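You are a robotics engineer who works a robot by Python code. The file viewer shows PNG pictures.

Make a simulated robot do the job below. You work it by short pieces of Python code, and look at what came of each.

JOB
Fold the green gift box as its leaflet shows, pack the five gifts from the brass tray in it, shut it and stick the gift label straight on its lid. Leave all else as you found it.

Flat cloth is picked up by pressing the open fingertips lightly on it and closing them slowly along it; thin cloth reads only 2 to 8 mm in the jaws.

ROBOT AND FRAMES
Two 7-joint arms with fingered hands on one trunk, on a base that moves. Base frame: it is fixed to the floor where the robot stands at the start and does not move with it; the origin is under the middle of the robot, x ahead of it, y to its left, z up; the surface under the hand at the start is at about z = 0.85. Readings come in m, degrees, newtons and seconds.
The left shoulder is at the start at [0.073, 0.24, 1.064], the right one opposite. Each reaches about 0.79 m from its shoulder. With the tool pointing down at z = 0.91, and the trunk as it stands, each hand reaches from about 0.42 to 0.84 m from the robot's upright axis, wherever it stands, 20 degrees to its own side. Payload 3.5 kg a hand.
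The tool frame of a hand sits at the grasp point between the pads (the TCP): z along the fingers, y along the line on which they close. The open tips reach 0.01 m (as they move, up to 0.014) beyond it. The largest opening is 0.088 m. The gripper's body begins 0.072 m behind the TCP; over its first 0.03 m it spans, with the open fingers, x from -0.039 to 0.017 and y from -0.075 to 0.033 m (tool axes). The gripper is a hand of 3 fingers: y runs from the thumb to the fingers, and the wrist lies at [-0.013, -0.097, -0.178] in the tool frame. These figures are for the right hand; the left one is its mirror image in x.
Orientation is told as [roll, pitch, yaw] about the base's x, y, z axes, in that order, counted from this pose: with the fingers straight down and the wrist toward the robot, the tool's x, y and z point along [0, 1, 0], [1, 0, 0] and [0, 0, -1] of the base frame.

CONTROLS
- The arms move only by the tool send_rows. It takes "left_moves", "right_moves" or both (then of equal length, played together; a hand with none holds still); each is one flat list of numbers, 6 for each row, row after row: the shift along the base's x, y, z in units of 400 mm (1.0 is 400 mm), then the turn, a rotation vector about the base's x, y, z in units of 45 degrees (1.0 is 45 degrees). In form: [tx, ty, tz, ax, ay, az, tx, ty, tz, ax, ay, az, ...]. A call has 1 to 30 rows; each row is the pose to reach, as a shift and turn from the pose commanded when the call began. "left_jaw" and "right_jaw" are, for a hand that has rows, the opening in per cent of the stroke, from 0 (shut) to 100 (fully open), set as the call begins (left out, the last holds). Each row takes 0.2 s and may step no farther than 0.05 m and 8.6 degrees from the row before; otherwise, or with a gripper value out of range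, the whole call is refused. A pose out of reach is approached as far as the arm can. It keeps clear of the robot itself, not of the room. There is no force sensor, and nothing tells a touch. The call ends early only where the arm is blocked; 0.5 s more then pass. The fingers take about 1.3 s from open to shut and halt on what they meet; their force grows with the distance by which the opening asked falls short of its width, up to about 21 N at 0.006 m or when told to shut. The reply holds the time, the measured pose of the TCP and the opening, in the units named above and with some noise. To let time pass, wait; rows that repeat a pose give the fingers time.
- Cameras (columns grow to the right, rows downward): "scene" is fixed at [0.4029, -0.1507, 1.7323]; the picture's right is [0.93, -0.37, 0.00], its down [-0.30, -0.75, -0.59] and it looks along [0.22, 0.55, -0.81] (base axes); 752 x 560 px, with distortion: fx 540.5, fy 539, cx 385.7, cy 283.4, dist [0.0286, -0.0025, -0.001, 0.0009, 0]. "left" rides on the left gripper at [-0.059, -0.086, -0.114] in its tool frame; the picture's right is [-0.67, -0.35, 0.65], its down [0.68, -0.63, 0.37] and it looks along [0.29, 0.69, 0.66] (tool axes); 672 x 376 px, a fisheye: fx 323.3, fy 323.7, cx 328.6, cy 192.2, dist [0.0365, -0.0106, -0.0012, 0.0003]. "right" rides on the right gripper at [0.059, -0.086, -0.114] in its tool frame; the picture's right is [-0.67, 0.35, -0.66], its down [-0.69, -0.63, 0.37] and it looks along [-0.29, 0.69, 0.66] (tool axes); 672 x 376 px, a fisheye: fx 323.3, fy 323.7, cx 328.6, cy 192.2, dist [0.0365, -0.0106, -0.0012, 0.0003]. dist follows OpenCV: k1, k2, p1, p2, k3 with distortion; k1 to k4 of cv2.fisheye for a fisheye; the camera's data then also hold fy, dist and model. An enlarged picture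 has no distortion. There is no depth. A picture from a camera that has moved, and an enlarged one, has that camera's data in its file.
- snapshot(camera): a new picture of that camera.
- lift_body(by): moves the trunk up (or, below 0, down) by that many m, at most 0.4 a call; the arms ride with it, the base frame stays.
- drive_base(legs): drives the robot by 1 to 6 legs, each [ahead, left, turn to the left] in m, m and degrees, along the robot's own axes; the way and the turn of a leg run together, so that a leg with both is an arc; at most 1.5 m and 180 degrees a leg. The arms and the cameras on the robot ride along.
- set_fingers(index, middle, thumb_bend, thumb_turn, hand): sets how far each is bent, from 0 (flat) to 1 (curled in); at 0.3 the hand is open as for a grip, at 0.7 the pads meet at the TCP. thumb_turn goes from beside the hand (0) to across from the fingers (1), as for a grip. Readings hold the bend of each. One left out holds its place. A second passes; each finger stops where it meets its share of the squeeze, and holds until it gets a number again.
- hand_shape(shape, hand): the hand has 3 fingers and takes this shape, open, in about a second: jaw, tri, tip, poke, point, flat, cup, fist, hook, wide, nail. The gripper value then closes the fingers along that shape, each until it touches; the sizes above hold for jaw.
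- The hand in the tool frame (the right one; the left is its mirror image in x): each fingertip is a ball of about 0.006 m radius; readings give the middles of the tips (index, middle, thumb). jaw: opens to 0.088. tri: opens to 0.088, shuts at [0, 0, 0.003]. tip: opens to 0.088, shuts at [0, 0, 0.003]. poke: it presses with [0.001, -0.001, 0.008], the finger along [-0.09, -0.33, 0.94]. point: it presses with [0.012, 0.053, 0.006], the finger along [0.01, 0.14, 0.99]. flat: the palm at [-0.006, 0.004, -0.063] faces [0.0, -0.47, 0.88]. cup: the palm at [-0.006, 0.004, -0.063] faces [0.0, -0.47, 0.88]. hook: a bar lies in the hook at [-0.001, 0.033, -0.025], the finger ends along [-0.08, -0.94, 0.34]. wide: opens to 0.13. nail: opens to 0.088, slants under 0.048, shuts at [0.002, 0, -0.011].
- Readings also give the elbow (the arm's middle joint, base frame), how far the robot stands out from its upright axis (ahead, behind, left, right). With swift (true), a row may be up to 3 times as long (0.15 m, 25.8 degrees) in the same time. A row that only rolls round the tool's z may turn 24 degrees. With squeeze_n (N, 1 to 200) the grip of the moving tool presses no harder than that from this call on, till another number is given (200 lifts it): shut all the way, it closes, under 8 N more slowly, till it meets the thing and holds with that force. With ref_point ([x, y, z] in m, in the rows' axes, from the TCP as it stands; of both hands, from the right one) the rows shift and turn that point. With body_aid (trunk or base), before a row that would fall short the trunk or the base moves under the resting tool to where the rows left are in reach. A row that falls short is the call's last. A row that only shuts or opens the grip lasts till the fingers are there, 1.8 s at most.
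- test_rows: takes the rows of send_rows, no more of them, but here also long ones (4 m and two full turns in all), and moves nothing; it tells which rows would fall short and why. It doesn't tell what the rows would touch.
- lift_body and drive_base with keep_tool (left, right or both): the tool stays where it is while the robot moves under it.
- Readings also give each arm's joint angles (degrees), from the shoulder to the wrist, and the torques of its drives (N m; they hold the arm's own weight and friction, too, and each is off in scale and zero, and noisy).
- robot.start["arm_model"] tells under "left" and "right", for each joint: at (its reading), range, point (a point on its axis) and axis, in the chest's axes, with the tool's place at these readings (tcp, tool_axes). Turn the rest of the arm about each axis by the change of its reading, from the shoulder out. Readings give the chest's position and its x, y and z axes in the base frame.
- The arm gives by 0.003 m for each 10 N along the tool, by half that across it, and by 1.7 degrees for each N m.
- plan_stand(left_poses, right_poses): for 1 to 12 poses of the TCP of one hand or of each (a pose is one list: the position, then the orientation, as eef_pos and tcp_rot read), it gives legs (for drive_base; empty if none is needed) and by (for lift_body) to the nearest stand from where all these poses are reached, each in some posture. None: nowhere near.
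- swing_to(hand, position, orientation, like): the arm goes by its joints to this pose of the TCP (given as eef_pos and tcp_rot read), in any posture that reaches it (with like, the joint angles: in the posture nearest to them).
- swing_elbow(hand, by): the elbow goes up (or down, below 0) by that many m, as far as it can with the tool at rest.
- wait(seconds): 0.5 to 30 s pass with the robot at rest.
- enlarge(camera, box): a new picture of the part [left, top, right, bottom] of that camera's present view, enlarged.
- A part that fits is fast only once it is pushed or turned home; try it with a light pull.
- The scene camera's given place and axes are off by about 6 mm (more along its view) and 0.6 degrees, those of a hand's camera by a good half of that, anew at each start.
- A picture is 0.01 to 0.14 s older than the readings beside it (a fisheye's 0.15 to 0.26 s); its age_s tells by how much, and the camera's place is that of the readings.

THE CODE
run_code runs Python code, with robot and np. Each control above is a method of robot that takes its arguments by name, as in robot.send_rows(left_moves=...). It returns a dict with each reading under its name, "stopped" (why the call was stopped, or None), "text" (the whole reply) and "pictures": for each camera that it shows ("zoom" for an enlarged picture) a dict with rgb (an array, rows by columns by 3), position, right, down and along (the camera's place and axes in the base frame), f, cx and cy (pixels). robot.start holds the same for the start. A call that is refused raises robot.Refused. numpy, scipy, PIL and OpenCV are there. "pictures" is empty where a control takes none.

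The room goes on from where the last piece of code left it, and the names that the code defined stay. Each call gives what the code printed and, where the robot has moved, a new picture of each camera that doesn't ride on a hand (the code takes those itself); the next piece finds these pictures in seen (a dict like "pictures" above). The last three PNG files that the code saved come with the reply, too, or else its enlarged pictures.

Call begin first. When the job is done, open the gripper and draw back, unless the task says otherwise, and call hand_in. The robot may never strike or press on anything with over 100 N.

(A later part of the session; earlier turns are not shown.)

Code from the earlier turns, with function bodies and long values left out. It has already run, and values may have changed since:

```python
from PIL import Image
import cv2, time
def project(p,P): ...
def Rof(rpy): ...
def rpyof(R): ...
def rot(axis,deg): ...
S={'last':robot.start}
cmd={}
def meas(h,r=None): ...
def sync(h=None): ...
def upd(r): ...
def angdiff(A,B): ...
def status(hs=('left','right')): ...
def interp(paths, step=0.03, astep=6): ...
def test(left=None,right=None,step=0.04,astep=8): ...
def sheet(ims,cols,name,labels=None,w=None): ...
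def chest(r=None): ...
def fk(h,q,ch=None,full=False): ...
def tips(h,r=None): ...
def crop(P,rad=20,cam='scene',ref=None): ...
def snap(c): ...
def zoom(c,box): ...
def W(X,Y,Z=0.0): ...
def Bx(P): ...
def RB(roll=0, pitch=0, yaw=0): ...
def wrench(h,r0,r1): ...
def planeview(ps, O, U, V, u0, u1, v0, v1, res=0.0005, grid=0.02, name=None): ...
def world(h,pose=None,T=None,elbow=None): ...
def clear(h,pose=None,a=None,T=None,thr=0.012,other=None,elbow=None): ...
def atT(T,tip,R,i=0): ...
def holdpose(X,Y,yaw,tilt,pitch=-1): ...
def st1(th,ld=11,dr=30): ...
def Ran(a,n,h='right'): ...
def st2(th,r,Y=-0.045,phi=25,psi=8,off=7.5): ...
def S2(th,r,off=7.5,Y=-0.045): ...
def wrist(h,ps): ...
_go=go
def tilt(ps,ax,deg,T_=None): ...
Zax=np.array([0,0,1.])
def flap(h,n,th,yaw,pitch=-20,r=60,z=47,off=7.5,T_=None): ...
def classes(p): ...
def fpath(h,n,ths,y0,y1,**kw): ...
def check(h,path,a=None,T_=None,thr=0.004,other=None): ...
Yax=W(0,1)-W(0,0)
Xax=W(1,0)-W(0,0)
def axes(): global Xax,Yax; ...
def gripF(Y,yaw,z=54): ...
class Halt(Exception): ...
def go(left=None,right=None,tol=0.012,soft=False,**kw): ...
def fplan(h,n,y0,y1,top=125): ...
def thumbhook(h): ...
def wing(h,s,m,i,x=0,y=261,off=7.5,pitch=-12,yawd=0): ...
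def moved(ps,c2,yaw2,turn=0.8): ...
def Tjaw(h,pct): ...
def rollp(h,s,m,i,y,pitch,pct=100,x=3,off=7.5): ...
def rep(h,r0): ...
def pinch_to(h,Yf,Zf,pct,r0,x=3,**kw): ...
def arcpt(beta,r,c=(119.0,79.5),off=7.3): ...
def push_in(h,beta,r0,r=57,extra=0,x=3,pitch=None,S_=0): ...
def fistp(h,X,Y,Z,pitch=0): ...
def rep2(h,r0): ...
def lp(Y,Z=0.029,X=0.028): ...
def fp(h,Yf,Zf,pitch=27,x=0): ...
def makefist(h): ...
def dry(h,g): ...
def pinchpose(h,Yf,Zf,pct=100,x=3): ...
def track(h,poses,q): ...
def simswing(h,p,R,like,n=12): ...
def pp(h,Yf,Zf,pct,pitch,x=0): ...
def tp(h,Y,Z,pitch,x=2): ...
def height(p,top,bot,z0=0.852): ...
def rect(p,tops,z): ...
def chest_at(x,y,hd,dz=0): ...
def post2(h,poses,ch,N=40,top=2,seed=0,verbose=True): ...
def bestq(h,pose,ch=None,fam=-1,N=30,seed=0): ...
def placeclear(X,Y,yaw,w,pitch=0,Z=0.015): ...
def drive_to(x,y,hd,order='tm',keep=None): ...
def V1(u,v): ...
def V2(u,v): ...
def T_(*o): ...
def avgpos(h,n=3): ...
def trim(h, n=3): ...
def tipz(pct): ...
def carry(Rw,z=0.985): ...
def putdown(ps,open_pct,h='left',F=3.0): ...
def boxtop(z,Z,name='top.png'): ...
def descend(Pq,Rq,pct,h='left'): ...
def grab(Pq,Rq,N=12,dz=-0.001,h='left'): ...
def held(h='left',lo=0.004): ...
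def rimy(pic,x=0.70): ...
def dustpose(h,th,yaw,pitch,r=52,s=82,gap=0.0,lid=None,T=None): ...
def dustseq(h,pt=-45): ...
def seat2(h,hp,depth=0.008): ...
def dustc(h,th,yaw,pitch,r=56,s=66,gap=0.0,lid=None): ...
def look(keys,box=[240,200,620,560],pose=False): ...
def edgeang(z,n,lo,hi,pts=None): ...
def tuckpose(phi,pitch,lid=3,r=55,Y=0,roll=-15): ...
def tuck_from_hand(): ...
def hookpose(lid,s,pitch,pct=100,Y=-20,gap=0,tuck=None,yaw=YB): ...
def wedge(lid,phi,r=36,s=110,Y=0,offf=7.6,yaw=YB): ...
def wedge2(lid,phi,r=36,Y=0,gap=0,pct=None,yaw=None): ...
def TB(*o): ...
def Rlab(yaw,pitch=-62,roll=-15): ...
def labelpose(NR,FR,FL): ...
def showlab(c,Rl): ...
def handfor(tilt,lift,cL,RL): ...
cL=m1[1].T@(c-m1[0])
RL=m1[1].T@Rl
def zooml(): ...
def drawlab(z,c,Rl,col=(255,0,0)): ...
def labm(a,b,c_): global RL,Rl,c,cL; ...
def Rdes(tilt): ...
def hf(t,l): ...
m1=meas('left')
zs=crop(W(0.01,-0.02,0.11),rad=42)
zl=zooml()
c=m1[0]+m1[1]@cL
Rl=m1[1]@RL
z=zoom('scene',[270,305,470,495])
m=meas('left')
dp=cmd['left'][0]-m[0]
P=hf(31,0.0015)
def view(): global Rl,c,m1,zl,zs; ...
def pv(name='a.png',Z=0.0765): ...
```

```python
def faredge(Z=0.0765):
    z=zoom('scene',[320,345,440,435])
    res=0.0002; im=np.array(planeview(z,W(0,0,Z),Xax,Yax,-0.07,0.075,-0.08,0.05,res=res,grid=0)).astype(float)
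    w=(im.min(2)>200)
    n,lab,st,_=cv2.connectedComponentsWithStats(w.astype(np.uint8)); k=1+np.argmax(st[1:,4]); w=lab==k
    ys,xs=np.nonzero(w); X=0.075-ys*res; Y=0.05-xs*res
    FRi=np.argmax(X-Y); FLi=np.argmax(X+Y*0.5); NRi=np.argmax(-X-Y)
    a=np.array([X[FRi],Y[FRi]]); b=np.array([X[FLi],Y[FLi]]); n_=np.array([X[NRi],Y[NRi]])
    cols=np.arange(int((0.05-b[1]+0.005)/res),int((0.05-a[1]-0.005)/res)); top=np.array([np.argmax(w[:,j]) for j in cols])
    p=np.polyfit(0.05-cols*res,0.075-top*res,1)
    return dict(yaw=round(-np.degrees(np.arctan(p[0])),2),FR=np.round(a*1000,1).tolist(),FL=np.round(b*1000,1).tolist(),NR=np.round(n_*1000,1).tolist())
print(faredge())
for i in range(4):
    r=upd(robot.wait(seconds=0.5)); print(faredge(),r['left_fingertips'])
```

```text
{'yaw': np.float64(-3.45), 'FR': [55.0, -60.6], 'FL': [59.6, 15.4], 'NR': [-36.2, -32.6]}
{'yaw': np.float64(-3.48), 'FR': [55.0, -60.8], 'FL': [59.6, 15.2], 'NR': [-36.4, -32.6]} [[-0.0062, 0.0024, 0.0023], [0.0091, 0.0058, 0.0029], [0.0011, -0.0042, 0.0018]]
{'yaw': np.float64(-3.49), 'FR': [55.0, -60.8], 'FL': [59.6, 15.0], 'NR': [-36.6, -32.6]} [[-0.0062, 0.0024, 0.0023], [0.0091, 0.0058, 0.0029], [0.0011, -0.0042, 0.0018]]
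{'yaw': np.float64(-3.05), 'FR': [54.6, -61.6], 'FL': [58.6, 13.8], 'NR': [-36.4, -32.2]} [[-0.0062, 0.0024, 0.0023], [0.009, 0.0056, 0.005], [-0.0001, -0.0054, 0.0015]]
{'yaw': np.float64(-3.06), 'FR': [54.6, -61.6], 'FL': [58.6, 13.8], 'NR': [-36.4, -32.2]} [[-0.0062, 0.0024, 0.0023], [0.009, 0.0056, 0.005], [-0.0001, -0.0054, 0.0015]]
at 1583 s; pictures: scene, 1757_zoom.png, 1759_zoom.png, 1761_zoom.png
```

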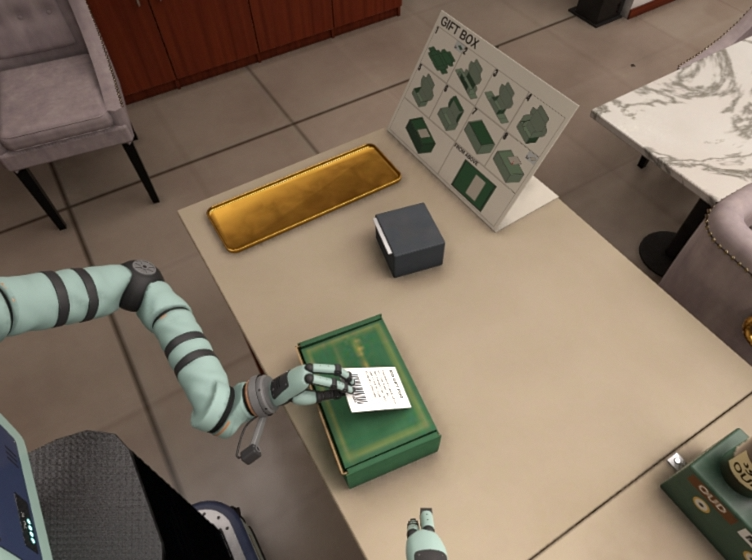

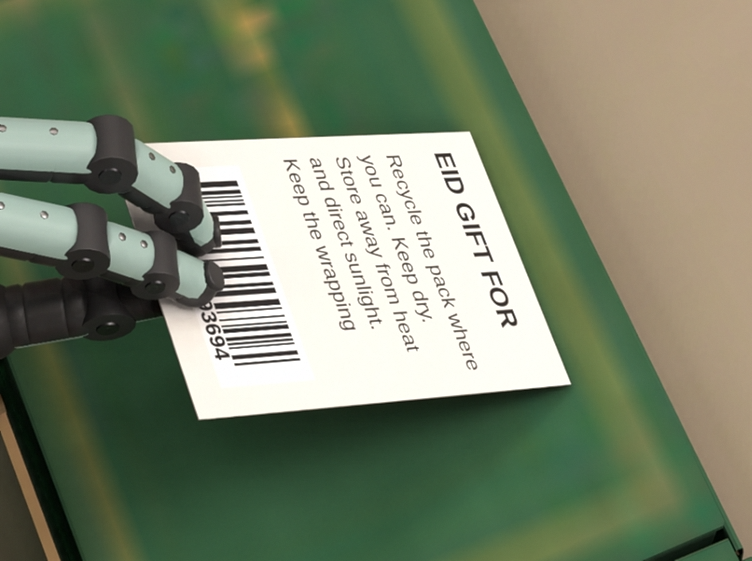

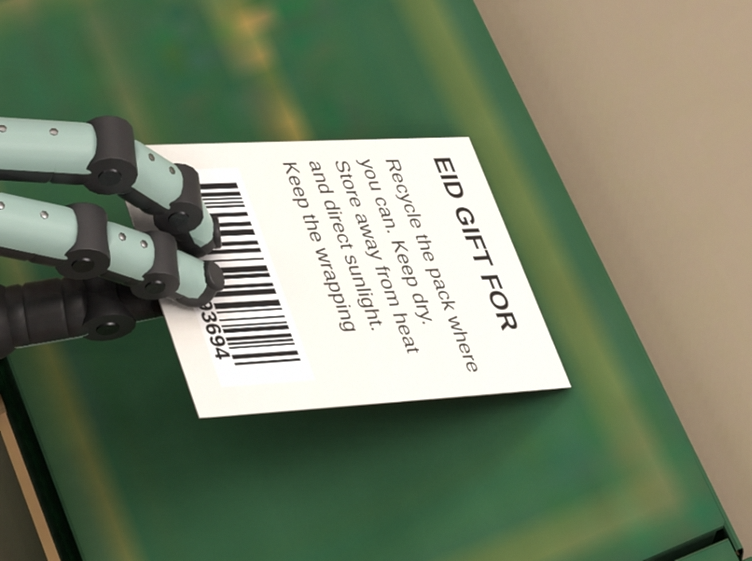

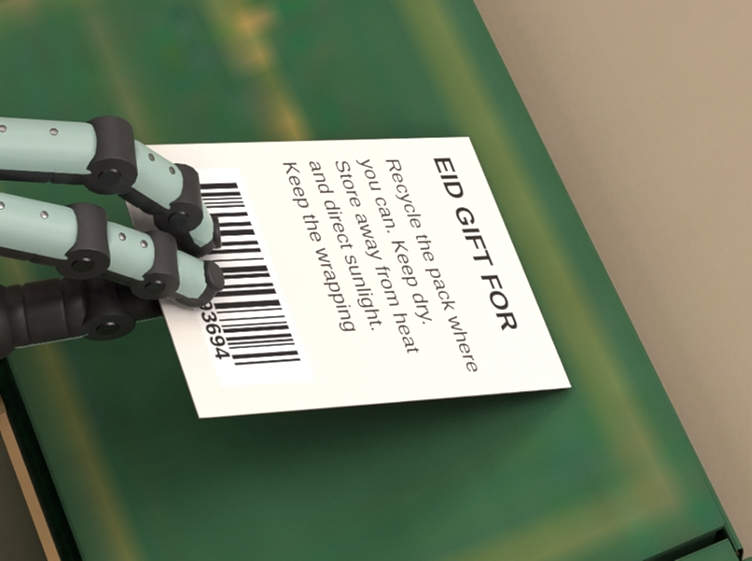

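```python
m=meas('left'); dR=cmd['left'][1]@m[1].T; dp=cmd['left'][0]-m[0]; print(dp*1000,angdiff(cmd['left'][1],m[1]))
P1=hf(31,0.0005); print(np.round(Bx(P1[0])*1000,1),rpyof(P1[1]))
go(left=[P1],step=0.002,astep=1); print(faredge())
# arc about far edge w/o turning the hand
def arc(P,dz,L=0.1054):
    b=Bx(P[0]-dp); h0=b[2]-0.0765; h1=h0+dz
    return (P[0]+Zax*dz-Xax*(np.sqrt(L*L-h1*h1)-np.sqrt(L*L-h0*h0)),P[1])
P2=arc(P1,-0.005);P3=arc(P1,-0.010)
go(left=[P2,P3],step=0.002,astep=1); print(faredge(),S['last']['left_fingertips'])
view()
```

```text
[-1.4076 -1.5192 -2.5579] 0.41074342216393706
[-36.6 -20.8 129.6] [-36.4286 -65.4381  21.9379]
left pos [0.4777 0.187  0.9822] rpy [-36.2 -65.8  21.8] err mm [ 2.3 -0.1  2.6] deg 0.4 w 0.0 q [ 54  27 -72 108 100  83 -94] el [0.19 0.51 0.96]
{'yaw': np.float64(-0.25), 'FR': [57.2, -59.4], 'FL': [57.4, 15.4], 'NR': [-35.0, -34.2]}
left pos [0.4702 0.1858 0.9712] rpy [-36.2 -65.8  21.8] err mm [ 0.2 -1.2  1.6] deg 0.4 w 0.0 q [ 52  26 -73 108  97  83 -94] el [0.19 0.51 0.96]
{'yaw': np.float64(0.35), 'FR': [55.6, -58.2], 'FL': [55.2, 16.2], 'NR': [-44.2, -39.0]} [[-0.0062, 0.0024, 0.0023], [0.0092, 0.0063, 0.0036], [-0.0001, -0.0054, 0.0015]]
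(561, 752, 3) [[224.0, 480.0], [619.0, 422.0], [497.0, 160.0], [112.0, 194.0]]
(672, 672, 3) [[407.0, 26.0], [555.0, 357.0], [243.0, 484.0], [-40.0, 245.0]]
at 1586 s; pictures: scene, a.png, b.png
```

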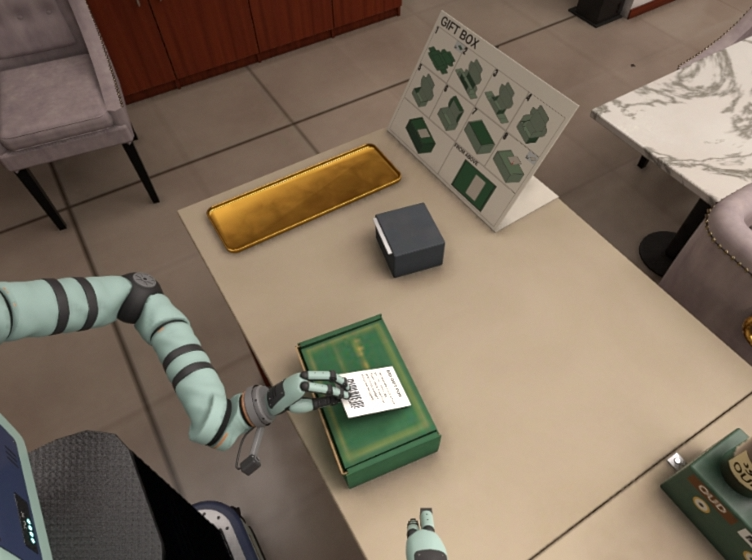

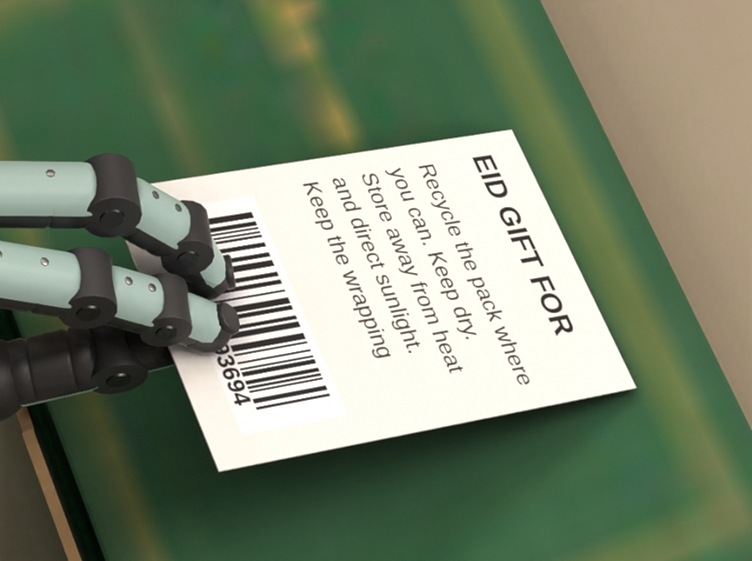

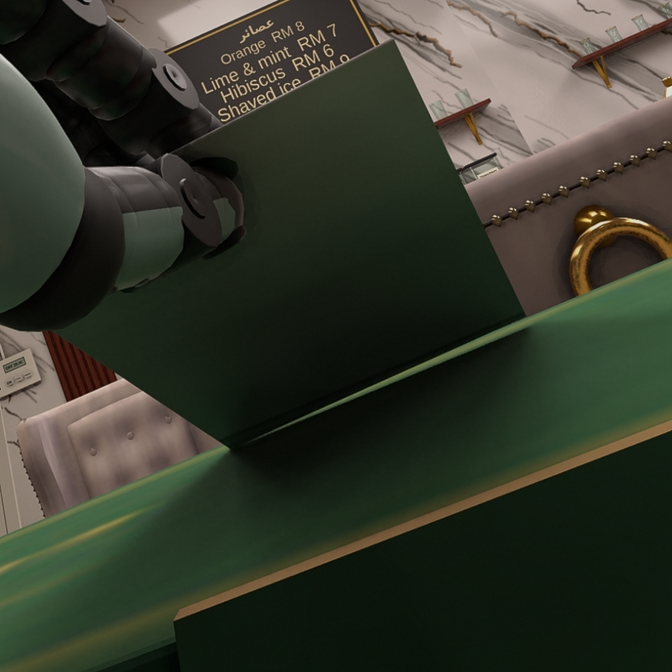

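```python
labm(((219,471),(391,41)),((637,388),(526,316)),((512,130),(231,448)))
m=meas('left')
for nm,p in dict(cam=[-0.059,-0.086,-0.114],wrist=[0.013,-0.097,-0.178],b1=[0,-0.075,-0.072],b2=[0.0,-0.075,-0.102],th=[0,-0.05,-0.05]).items():
    print(nm,np.round(m[0]+m[1]@np.array(p),3),np.round(Bx(m[0]+m[1]@np.array(p))*1000))
r_=snap('right'); l_=snap('left'); sheet([r_,l_],2,'a.png',w=900)
```

```text
[0.4642 0.1497 0.9741] [0. 0.]
[0.5686 0.1498 0.9265] [0.7 0.7]
[0.5674 0.2256 0.9247] [0.9 0.9]
[[-48.4 -58.  124. ]
 [ 55.7 -59.7  76.5]
 [ 56.   16.3  74.6]
 [-48.1  17.9 122.1]]
len 0.11472084716878668 0.0757962425602013
label yaw,pitch,roll [-0.9215 24.515  -1.5784]
cL [ 0.0162 -0.0023  0.0479]
cam [0.323 0.148 0.945] [-190.  -57.   95.]
wrist [0.275 0.232 0.938] [-236.   28.   88.]
b1 [0.377 0.194 0.927] [-135.  -12.   77.]
b2 [0.35  0.202 0.937] [-162.   -3.   87.]
th [0.406 0.192 0.942] [-106.  -15.   92.]
at 1586 s; pictures: a.png
```

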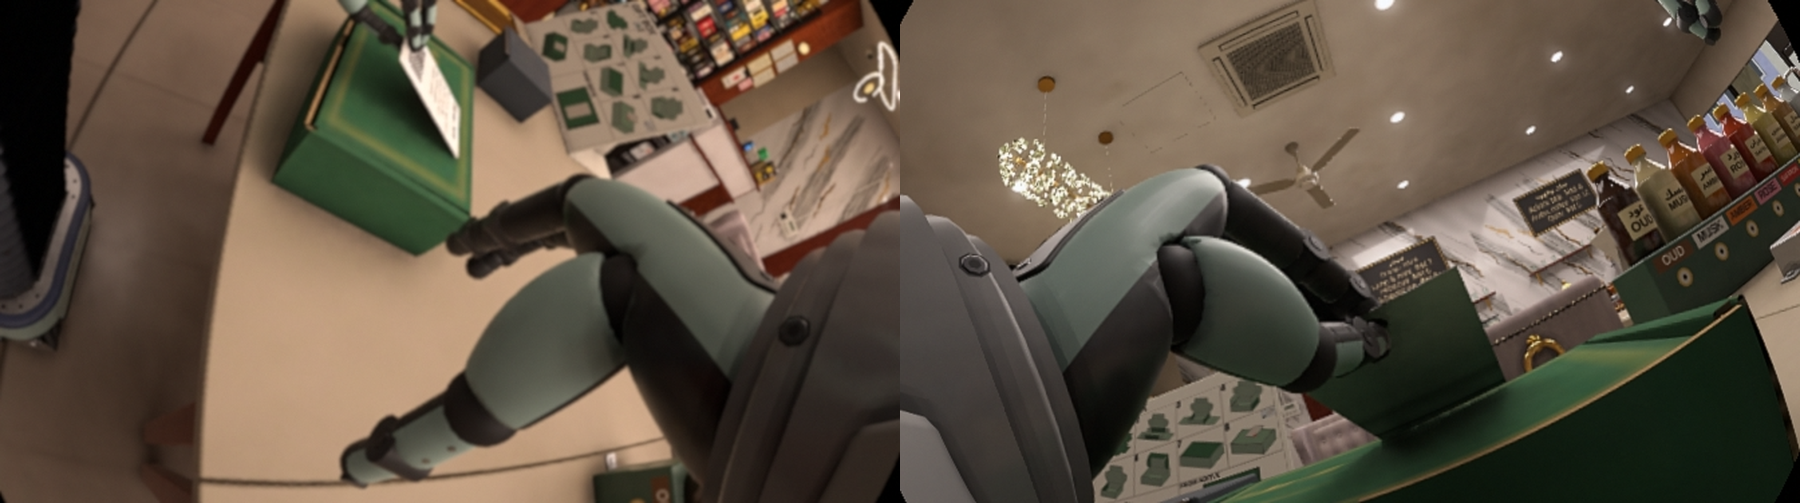

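```python
print(trim('right'))
RR=RB(0,-1,88)
pathR=[(W(0.02,-0.20,0.18),RB(0,0,78)),(W(0.042,-0.06,0.16),RR),(W(0.042,-0.02,0.125),RR)]
check('right',pathR,T_=Tjaw('right',45),other=world('left')); print(test(right=pathR))
```

```text
[ 1.9 -0.9 -0.9]
check clear
every row is in reach
right fingertips at the last pose, as now bent (base frame): [[0.55, 0.239, 0.974], [0.564, 0.24, 0.973], [0.553, 0.14, 0.973]]
at 1587 s; pictures: scene
```

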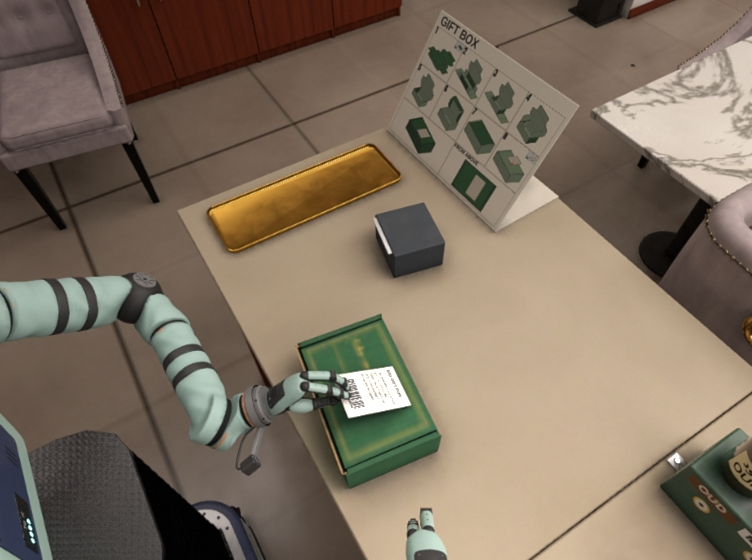

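```python
zr=zoom('right',[200,0,380,135]); zl2=zoom('left',[170,170,450,376])
Image.fromarray(zr['rgb']).save('a.png'); Image.fromarray(zl2['rgb']).save('b.png')
print(zr['rgb'].shape,zl2['rgb'].shape)
for Z in (0.075,0.085,0.095):
    print(Z,np.round(project(zl2,np.array([W(-0.083,y,Z) for y in (-0.04,-0.02,0,0.02)]))).tolist())
```

```text
(672, 672, 3) (672, 672, 3)
0.075 [[595.0, 463.0], [467.0, 513.0], [348.0, 559.0], [238.0, 601.0]]
0.085 [[561.0, 392.0], [439.0, 442.0], [325.0, 489.0], [219.0, 533.0]]
0.095 [[530.0, 326.0], [413.0, 377.0], [304.0, 424.0], [202.0, 469.0]]
at 1587 s; pictures: a.png, b.png
```

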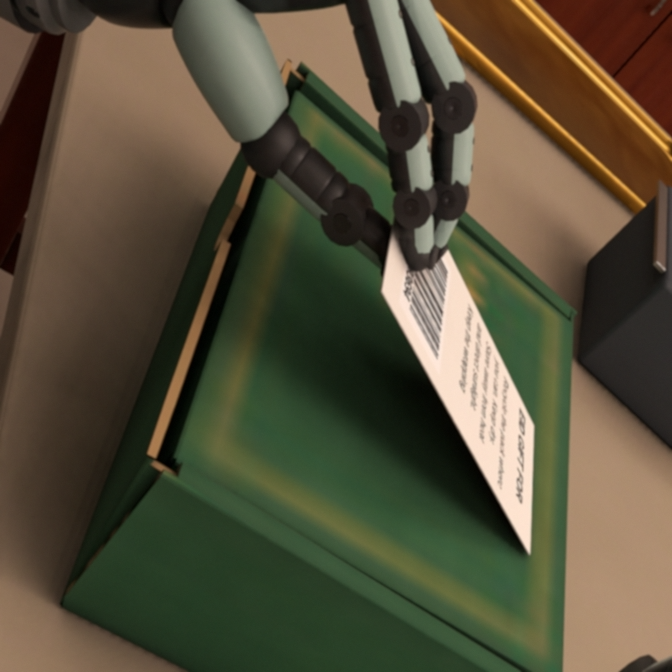

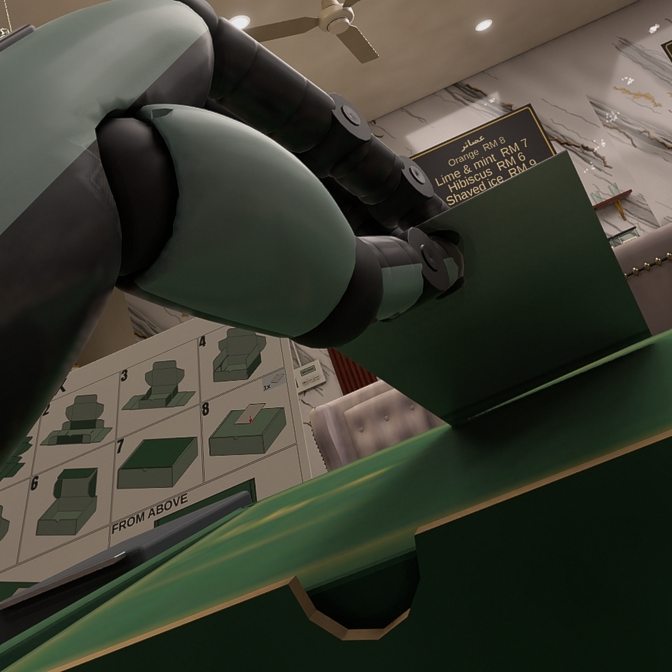

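```python
m=meas('left'); dp=cmd['left'][0]-m[0]; print(dp*1000)
P0=cmd['left']
Pa=arc(P0,-0.011); Pa=(Pa[0]+Xax*0.001,rot(Xax,1.0)@rot(Yax,1.0)@Pa[1]); print(rpyof(Pa[1]),np.round(Bx(Pa[0])*1000,1))
r0=S['last']
go(left=[Pa],step=0.002,astep=1); print(faredge(),S['last']['left_fingertips'],wrench('left',r0,S['last']))
view()
zl2=zoom('left',[170,170,450,376]); Image.fromarray(zl2['rgb']).save('c.png')
```

```text
[-0.3492  1.3098 -1.7416]
[-33.3912 -64.8305  19.1907] [-45.5 -20.8 108.6]
left pos [0.4656 0.1865 0.9594] rpy [-33.4 -65.4  19.3] err mm [-0.9 -0.4  0.8] deg 0.6 w 0.0 q [ 52  26 -75 107  97  84 -94] el [0.19 0.51 0.96]
{'yaw': np.float64(3.38), 'FR': [59.0, -53.6], 'FL': [54.8, 20.4], 'NR': [-47.6, -45.2]} [[-0.0062, 0.0024, 0.0023], [0.0087, 0.0051, 0.0035], [-0.0001, -0.0054, 0.0015]] [ 0.6262 -0.1354  0.0599]
(561, 752, 3) [[203.0, 496.0], [613.0, 416.0], [492.0, 157.0], [93.0, 215.0]]
(672, 672, 3) [[411.0, 52.0], [546.0, 328.0], [246.0, 461.0], [-38.0, 283.0]]
at 1588 s; pictures: scene, a.png, b.png, c.png
```

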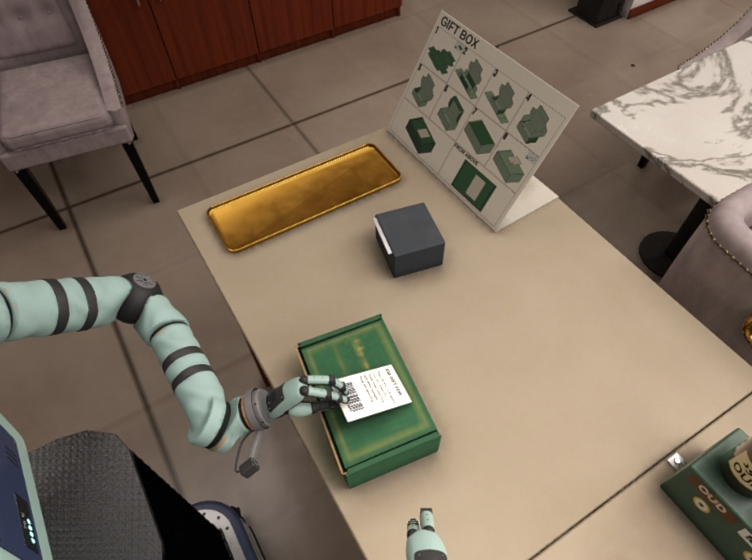

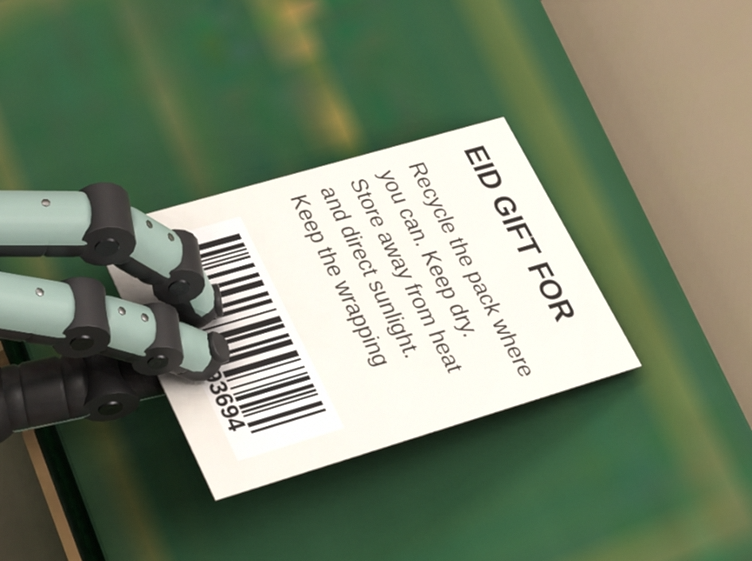

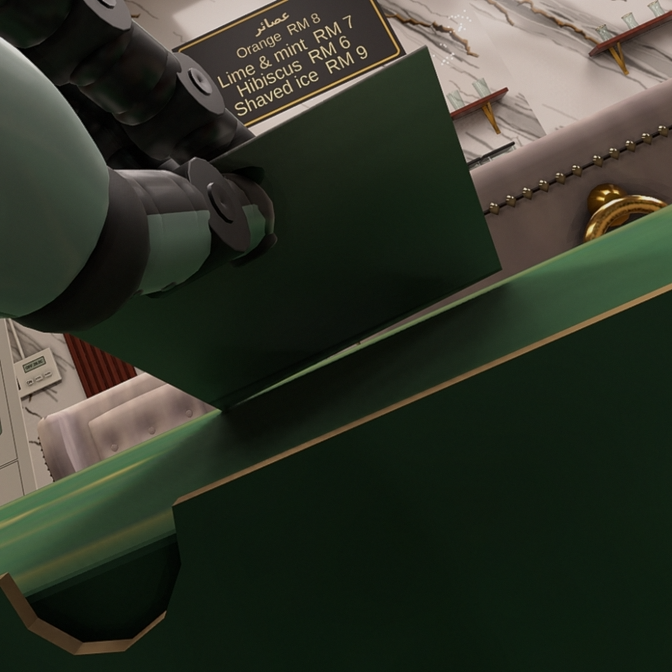

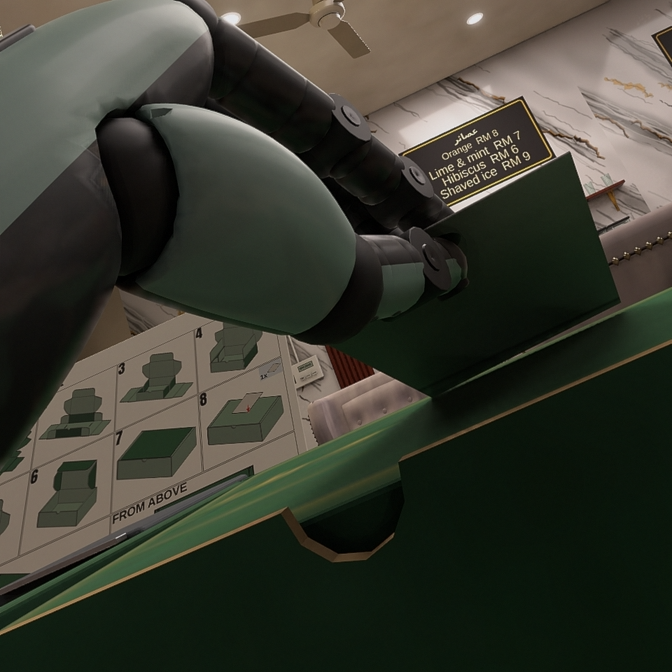

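```python
labm(((215,500),(426,46)),((642,365),(500,270)),((503,117),(222,411)))
m=meas('left'); dR=cmd['left'][1]@m[1].T; dp=cmd['left'][0]-m[0]; print(dp*1000,angdiff(cmd['left'][1],m[1]))
ZL=0.0755
for t in (17,15,13,11):
    P=hf(t,0.0); print(t,np.round(Bx(P[0])*1000,1),rpyof(P[1]), angdiff(P[1],cmd['left'][1]))
```

```text
[0.462  0.1481 0.962 ] [0.2 0.2]
[0.5718 0.1546 0.9277] [0.5 0.5]
[0.5666 0.23   0.9246] [0.8 0.8]
[[-50.1 -59.6 111.8]
 [ 59.  -55.   77.7]
 [ 54.9  20.8  74.7]
 [-54.2  16.3 108.8]]
len 0.11525996397038588 0.07567512333334135
label yaw,pitch,roll [ 2.3721 17.3412 -2.3751]
cL [0.0158 0.0049 0.0488]
[ 0.9229  0.45   -0.8416] 0.5784077476239342
17 [-46.1 -19.5 107.2] [-28.378  -65.6867  11.3433] 3.997384549335989
15 [-47.1 -19.5 103.6] [-29.3495 -67.6494  12.2417] 4.597623773763947
13 [-48.1 -19.5  99.9] [-30.498  -69.6052  13.3175] 5.856105937740586
11 [-48.9 -19.5  96.2] [-31.8788 -71.5519  14.6262] 7.446245974160526
at 1588 s; pictures: none, as the robot has not moved
```

```python
P=hf(17,0.0); go(left=[P],step=0.002,astep=1); print(faredge(0.0755))
Pa=arc(P,-0.006); go(left=[Pa],step=0.002,astep=1); print(faredge(0.0755),S['last']['left_fingertips'])
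view()
zl2=zoom('left',[170,170,450,376]); Image.fromarray(zl2['rgb']).save('c.png')
```

```text
left pos [0.4666 0.188  0.9592] rpy [-28.7 -66.   11.8] err mm [ 0.6 -0.2  2. ] deg 0.4 w 0.0 q [ 54  29 -76 108  99  80 -92] el [0.19 0.52 0.96]
{'yaw': np.float64(0.42), 'FR': [57.0, -55.6], 'FL': [56.4, 20.0], 'NR': [-48.8, -43.4]}
left pos [0.4657 0.1881 0.9543] rpy [-28.7 -66.   11.8] err mm [ 1.4 -0.   3.1] deg 0.4 w 0.0 q [ 53  29 -76 108  98  80 -91] el [0.19 0.52 0.96]
{'yaw': np.float64(-0.26), 'FR': [55.8, -56.8], 'FL': [56.0, 18.6], 'NR': [-52.4, -45.8]} [[-0.0062, 0.0024, 0.0023], [0.0087, 0.0063, 0.0033], [-0.0001, -0.0054, 0.0015]]
(561, 752, 3) [[209.0, 507.0], [640.0, 392.0], [516.0, 132.0], [98.0, 226.0]]
(672, 672, 3) [[444.0, 84.0], [518.0, 307.0], [235.0, 451.0], [-7.0, 328.0]]
at 1590 s; pictures: scene, a.png, b.png, c.png
```

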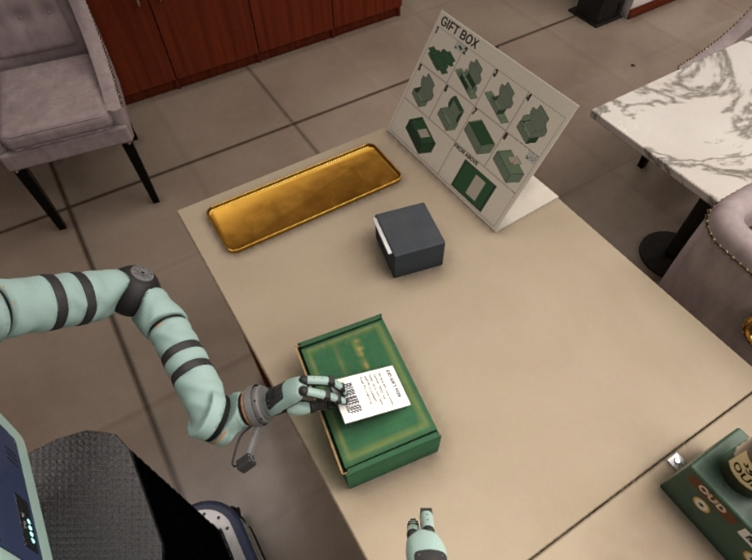

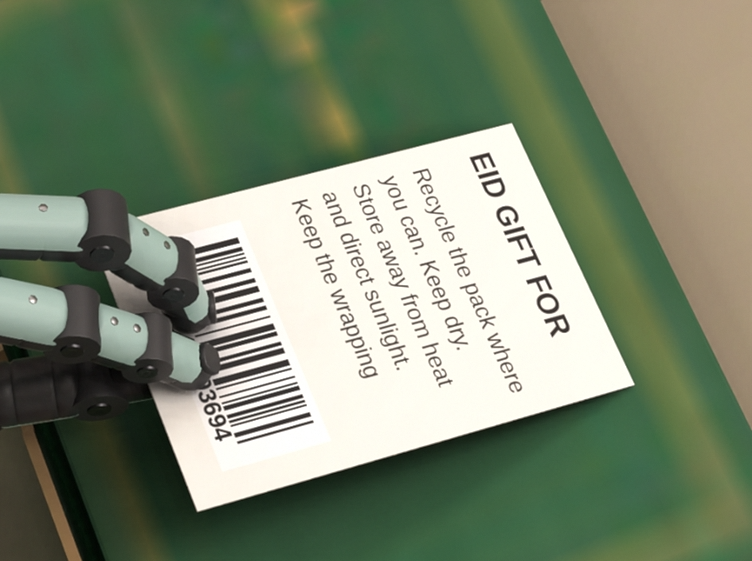

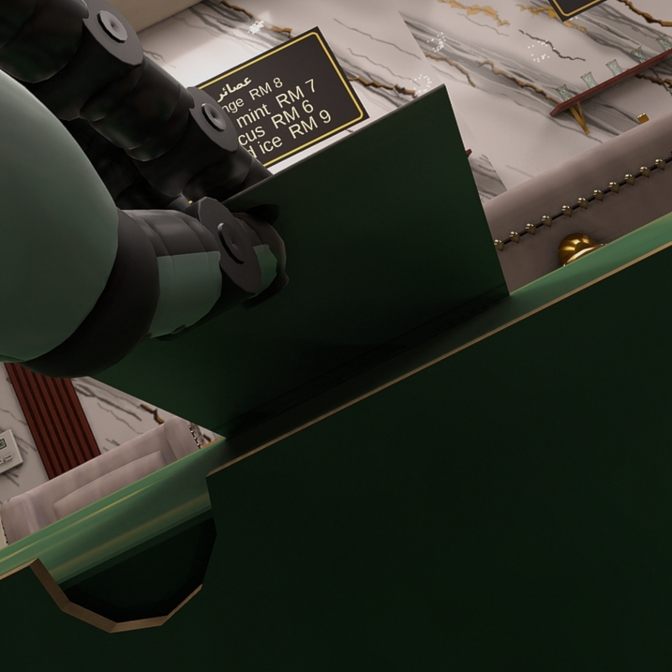

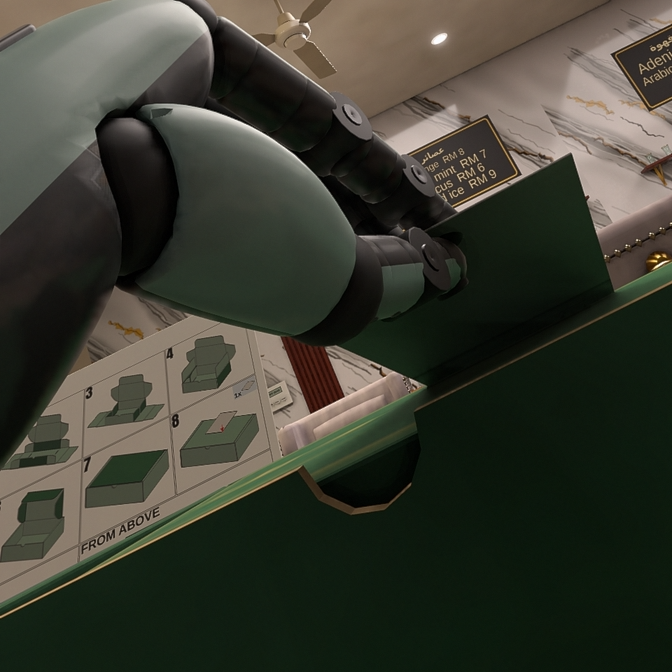

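```python
m=meas('left'); dp=cmd['left'][0]-m[0]
Pa=arc(cmd['left'],-0.005); Pa=(Pa[0]-Yax*0.0005,Pa[1]); go(left=[Pa],step=0.002,astep=1); print(faredge(0.0755),S['last']['left_fingertips'])
view()
zl2=zoom('left',[170,170,450,376]); Image.fromarray(zl2['rgb']).save('c.png')
```

```text
left pos [0.464  0.1873 0.9473] rpy [-28.7 -66.1  11.8] err mm [ 0.9 -0.3  1.1] deg 0.5 w 0.0 q [ 52  29 -76 107  97  80 -91] el [0.18 0.52 0.96]
{'yaw': np.float64(-0.02), 'FR': [56.0, -57.4], 'FL': [56.0, 18.2], 'NR': [-54.2, -49.2]} [[-0.0062, 0.0024, 0.0023], [0.0087, 0.0063, 0.0033], [-0.0001, -0.0054, 0.0015]]
(561, 752, 3) [[205.0, 525.0], [634.0, 408.0], [511.0, 149.0], [95.0, 244.0]]
(672, 672, 3) [[446.0, 81.0], [521.0, 309.0], [235.0, 453.0], [-13.0, 329.0]]
at 1591 s; pictures: scene, a.png, b.png, c.png
```

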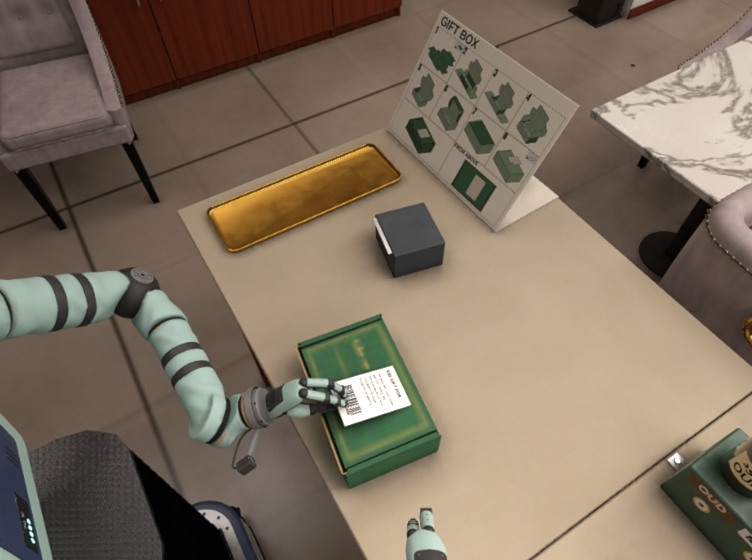

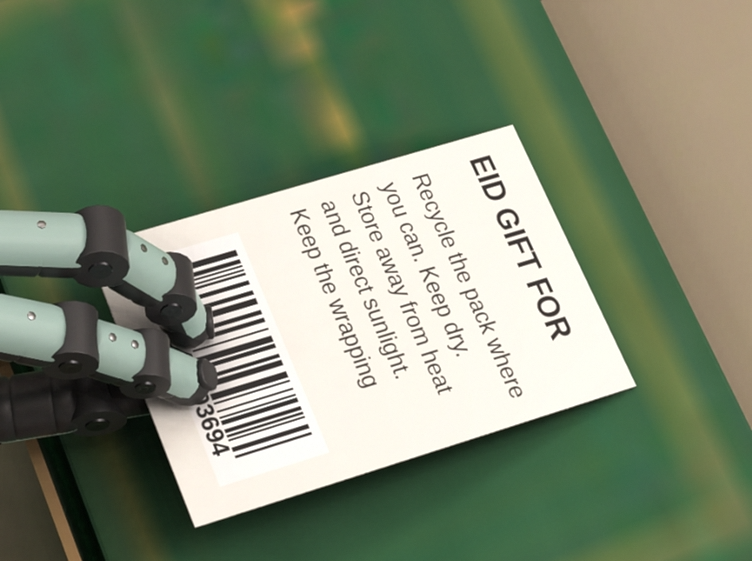

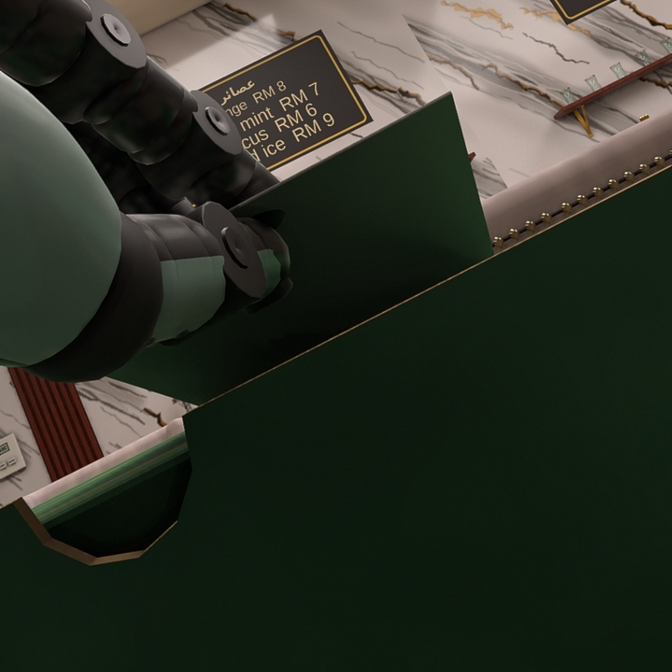

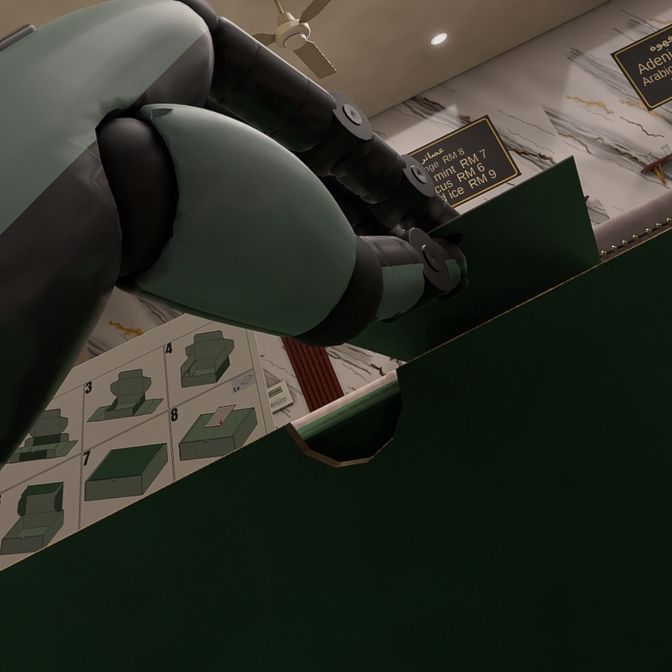

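```python
pathR=[(W(0.02,-0.20,0.18),RB(0,0,78)),(W(0.042,-0.06,0.15),RR),(W(0.042,-0.02,0.105),RR)]
check('right',pathR,T_=Tjaw('right',45),other=world('left'))
go(right=pathR,right_jaw=45,step=0.025,astep=5)
print(np.round([Bx(t)*1000 for t in tips('right')],1)); status()
s_=zoom('scene',[300,320,460,460]); r_=snap('right')
Image.fromarray(s_['rgb']).save('a.png'); Image.fromarray(r_['rgb']).resize((1344,752)).save('b.png')
```

```text
check clear
right pos [0.5545 0.1902 0.9551] rpy [-0.1 -0.9 89.1] err mm [0.5 1.  0.1] deg 0.2 w 0.0399 q [ 74  36 -44  70 116 -87 -14] el [ 0.36 -0.11  1.08]
[[ 38.6   6.8 102.5]
 [ 52.4   6.5 103.1]
 [ 41.9 -46.6 101.2]]
left pos [0.4632 0.1875 0.9482] rpy [-28.9 -66.   12.1] err mm [ 0.1 -0.1  2. ] deg 0.5 w 0.0001 q [ 52  29 -76 107  97  80 -91] el [0.18 0.52 0.96]
right pos [0.5545 0.1902 0.9551] rpy [-0.1 -0.9 89.1] err mm [0.5 1.  0.1] deg 0.2 w 0.0399 q [ 74  36 -44  70 116 -87 -14] el [ 0.36 -0.11  1.08]
at 1595 s; pictures: scene, a.png, b.png
```

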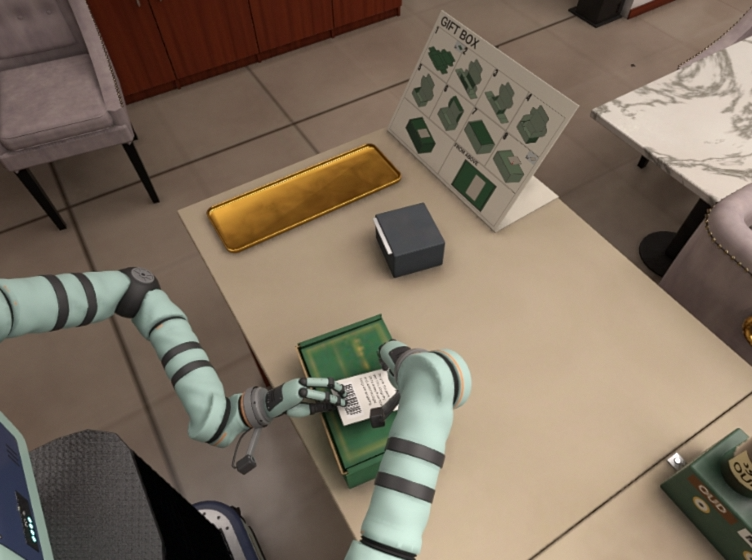

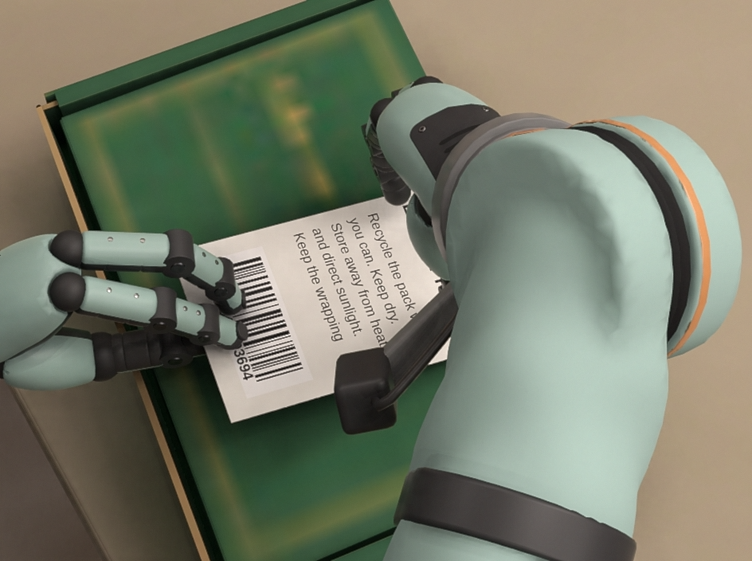

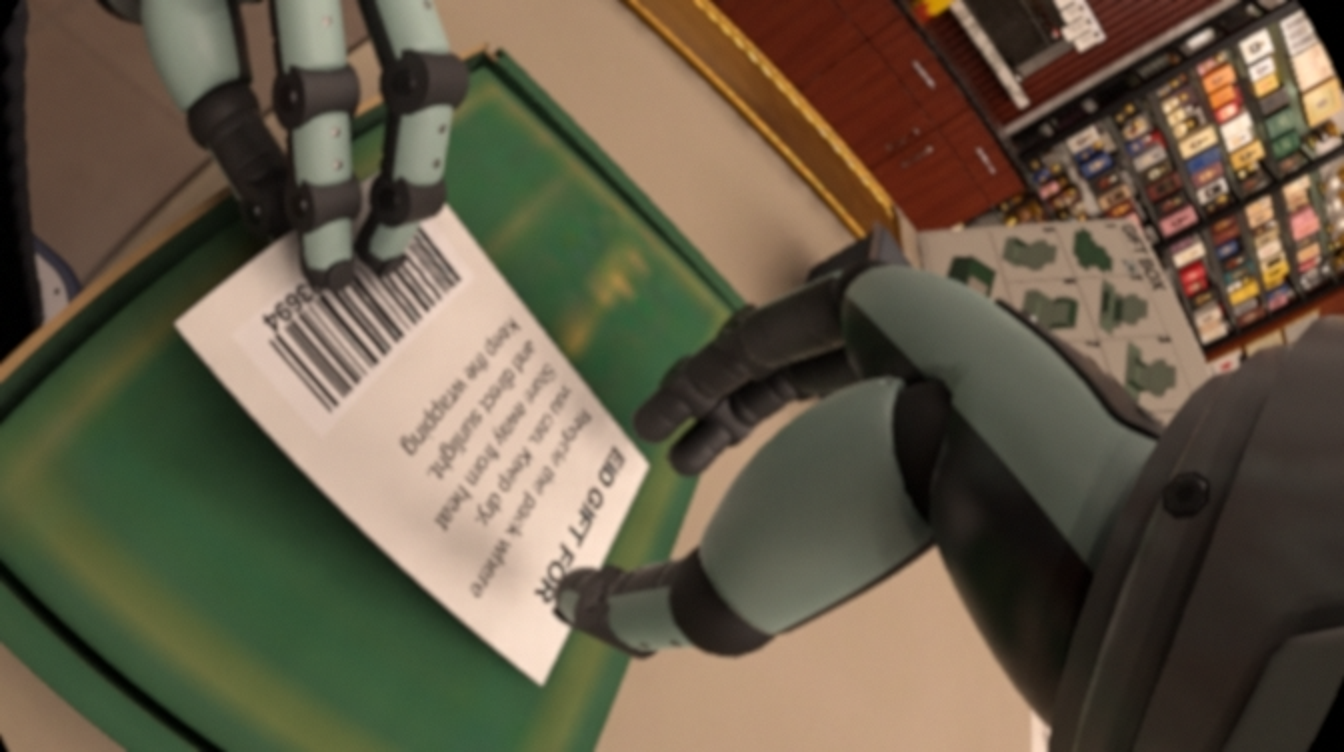

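```python
p0,R0=cmd['right']
go(right=[(p0-Zax*0.012,R0)],step=0.004,quiet=True); r0=S['last']; print(np.round([Bx(t)*1000 for t in tips('right')],1))
for d in (0.015,0.017,0.0185,0.020):
    go(right=[(p0-Zax*d,R0)],step=0.002,quiet=True); F=wrench('right',r0,S['last'])
    print(d,np.round([Bx(t)[2]*1000 for t in tips('right')],1),np.round((meas('right')[0]-cmd['right'][0])*1000,1),np.round(F,1))
    if abs(F[2])>2.5: break
s_=zoom('scene',[300,320,460,460]); r_=zoom('right',[60,60,400,376])
Image.fromarray(s_['rgb']).save('a.png'); Image.fromarray(r_['rgb']).save('b.png')
```

```text
SHORT ['right'] []
right pos [0.5548 0.1896 0.9432] rpy [-0.1 -1.  89.1] err mm [0.8 0.4 0.2] deg 89.1 w 0.0399 q [ 72  36 -44  70 115 -86 -16] el [ 0.36 -0.11  1.08]
Traceback (most recent call last):
  File "code249", line 2, in <module>
    go(right=[(p0-Zax*0.012,R0)],step=0.004,quiet=True); r0=S['last']; print(np.round([Bx(t)*1000 for t in tips('right')],1))
    ~~^^^^^^^^^^^^^^^^^^^^^^^^^^^^^^^^^^^^^^^^^^^^^^^^^
  File "code62", line 11, in go
    if not soft: raise Halt('move fell short')
                 ^^^^^^^^^^^^^^^^^^^^^^^^^^^^^
Halt: move fell short
at 1596 s; pictures: scene
```

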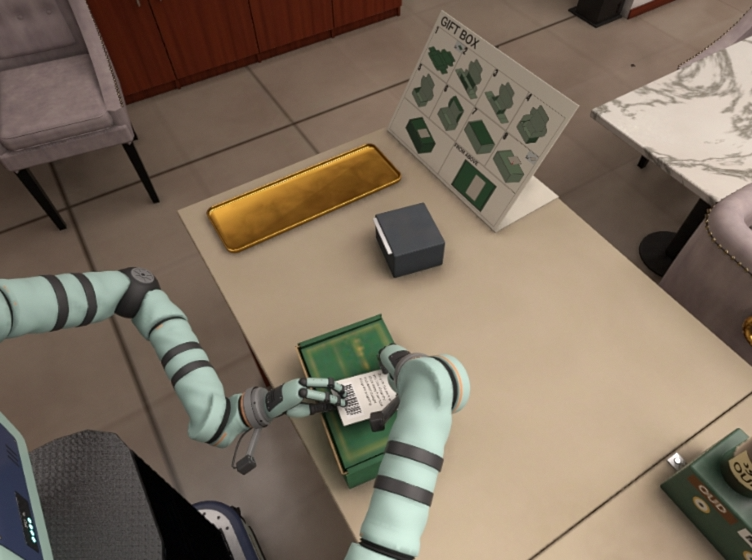

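```python
Rh0=R0.copy()
R0=np.array([[0,1,0],[1,0,0],[0,0,-1.]]).T
status()
used=set()
for f in [Rof,meas,_go,go,fk,chest,wrench,W,Bx,RB,rpyof,interp,clear,tips,project,zoom,snap,upd,sync]:
    used|=set(n for n in f.__code__.co_names if n in globals() and not callable(globals()[n]))
print(used)
```

```text
left pos [0.4631 0.1872 0.9483] rpy [-28.7 -66.   11.9] err mm [ 0.  -0.4  2.1] deg 0.4 w 0.0001 q [ 52  29 -76 107  97  80 -91] el [0.18 0.52 0.96]
right pos [0.5548 0.1896 0.9432] rpy [-0.1 -1.  89.1] err mm [0.8 0.4 0.2] deg 0.1 w 0.0399 q [ 72  36 -44  70 115 -86 -16] el [ 0.36 -0.11  1.08]
{'AM', 'B', 'CORR', '_AX', 'A', 'R0', 'S', 'robot', 'cmd', 'np', 'T'}
at 1596 s; pictures: none, as the robot has not moved
```

```python
r0=S['last']; print(np.round([Bx(t)*1000 for t in tips('right')],1))
for d in (0.015,0.017,0.0185,0.020):
    go(right=[(p0-Zax*d,Rh0)],step=0.002,quiet=True); F=wrench('right',r0,S['last'])
    print(d,np.round([Bx(t)[2]*1000 for t in tips('right')],1),np.round((meas('right')[0]-cmd['right'][0])*1000,1),np.round(F,1))
    if abs(F[2])>2.5: break
s_=zoom('scene',[300,320,460,460]); r_=zoom('right',[60,60,400,376])
Image.fromarray(s_['rgb']).save('a.png'); Image.fromarray(r_['rgb']).save('b.png')
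```

```text
[[ 38.9   6.2  90.6]
 [ 52.7   5.9  91.3]
 [ 42.2 -47.2  89.2]]
0.015 [89.5 90.2 88.2] [ 1.  -0.6  2.1] [-0.4 -0.6  3. ]
at 1596 s; pictures: scene, a.png, b.png
```

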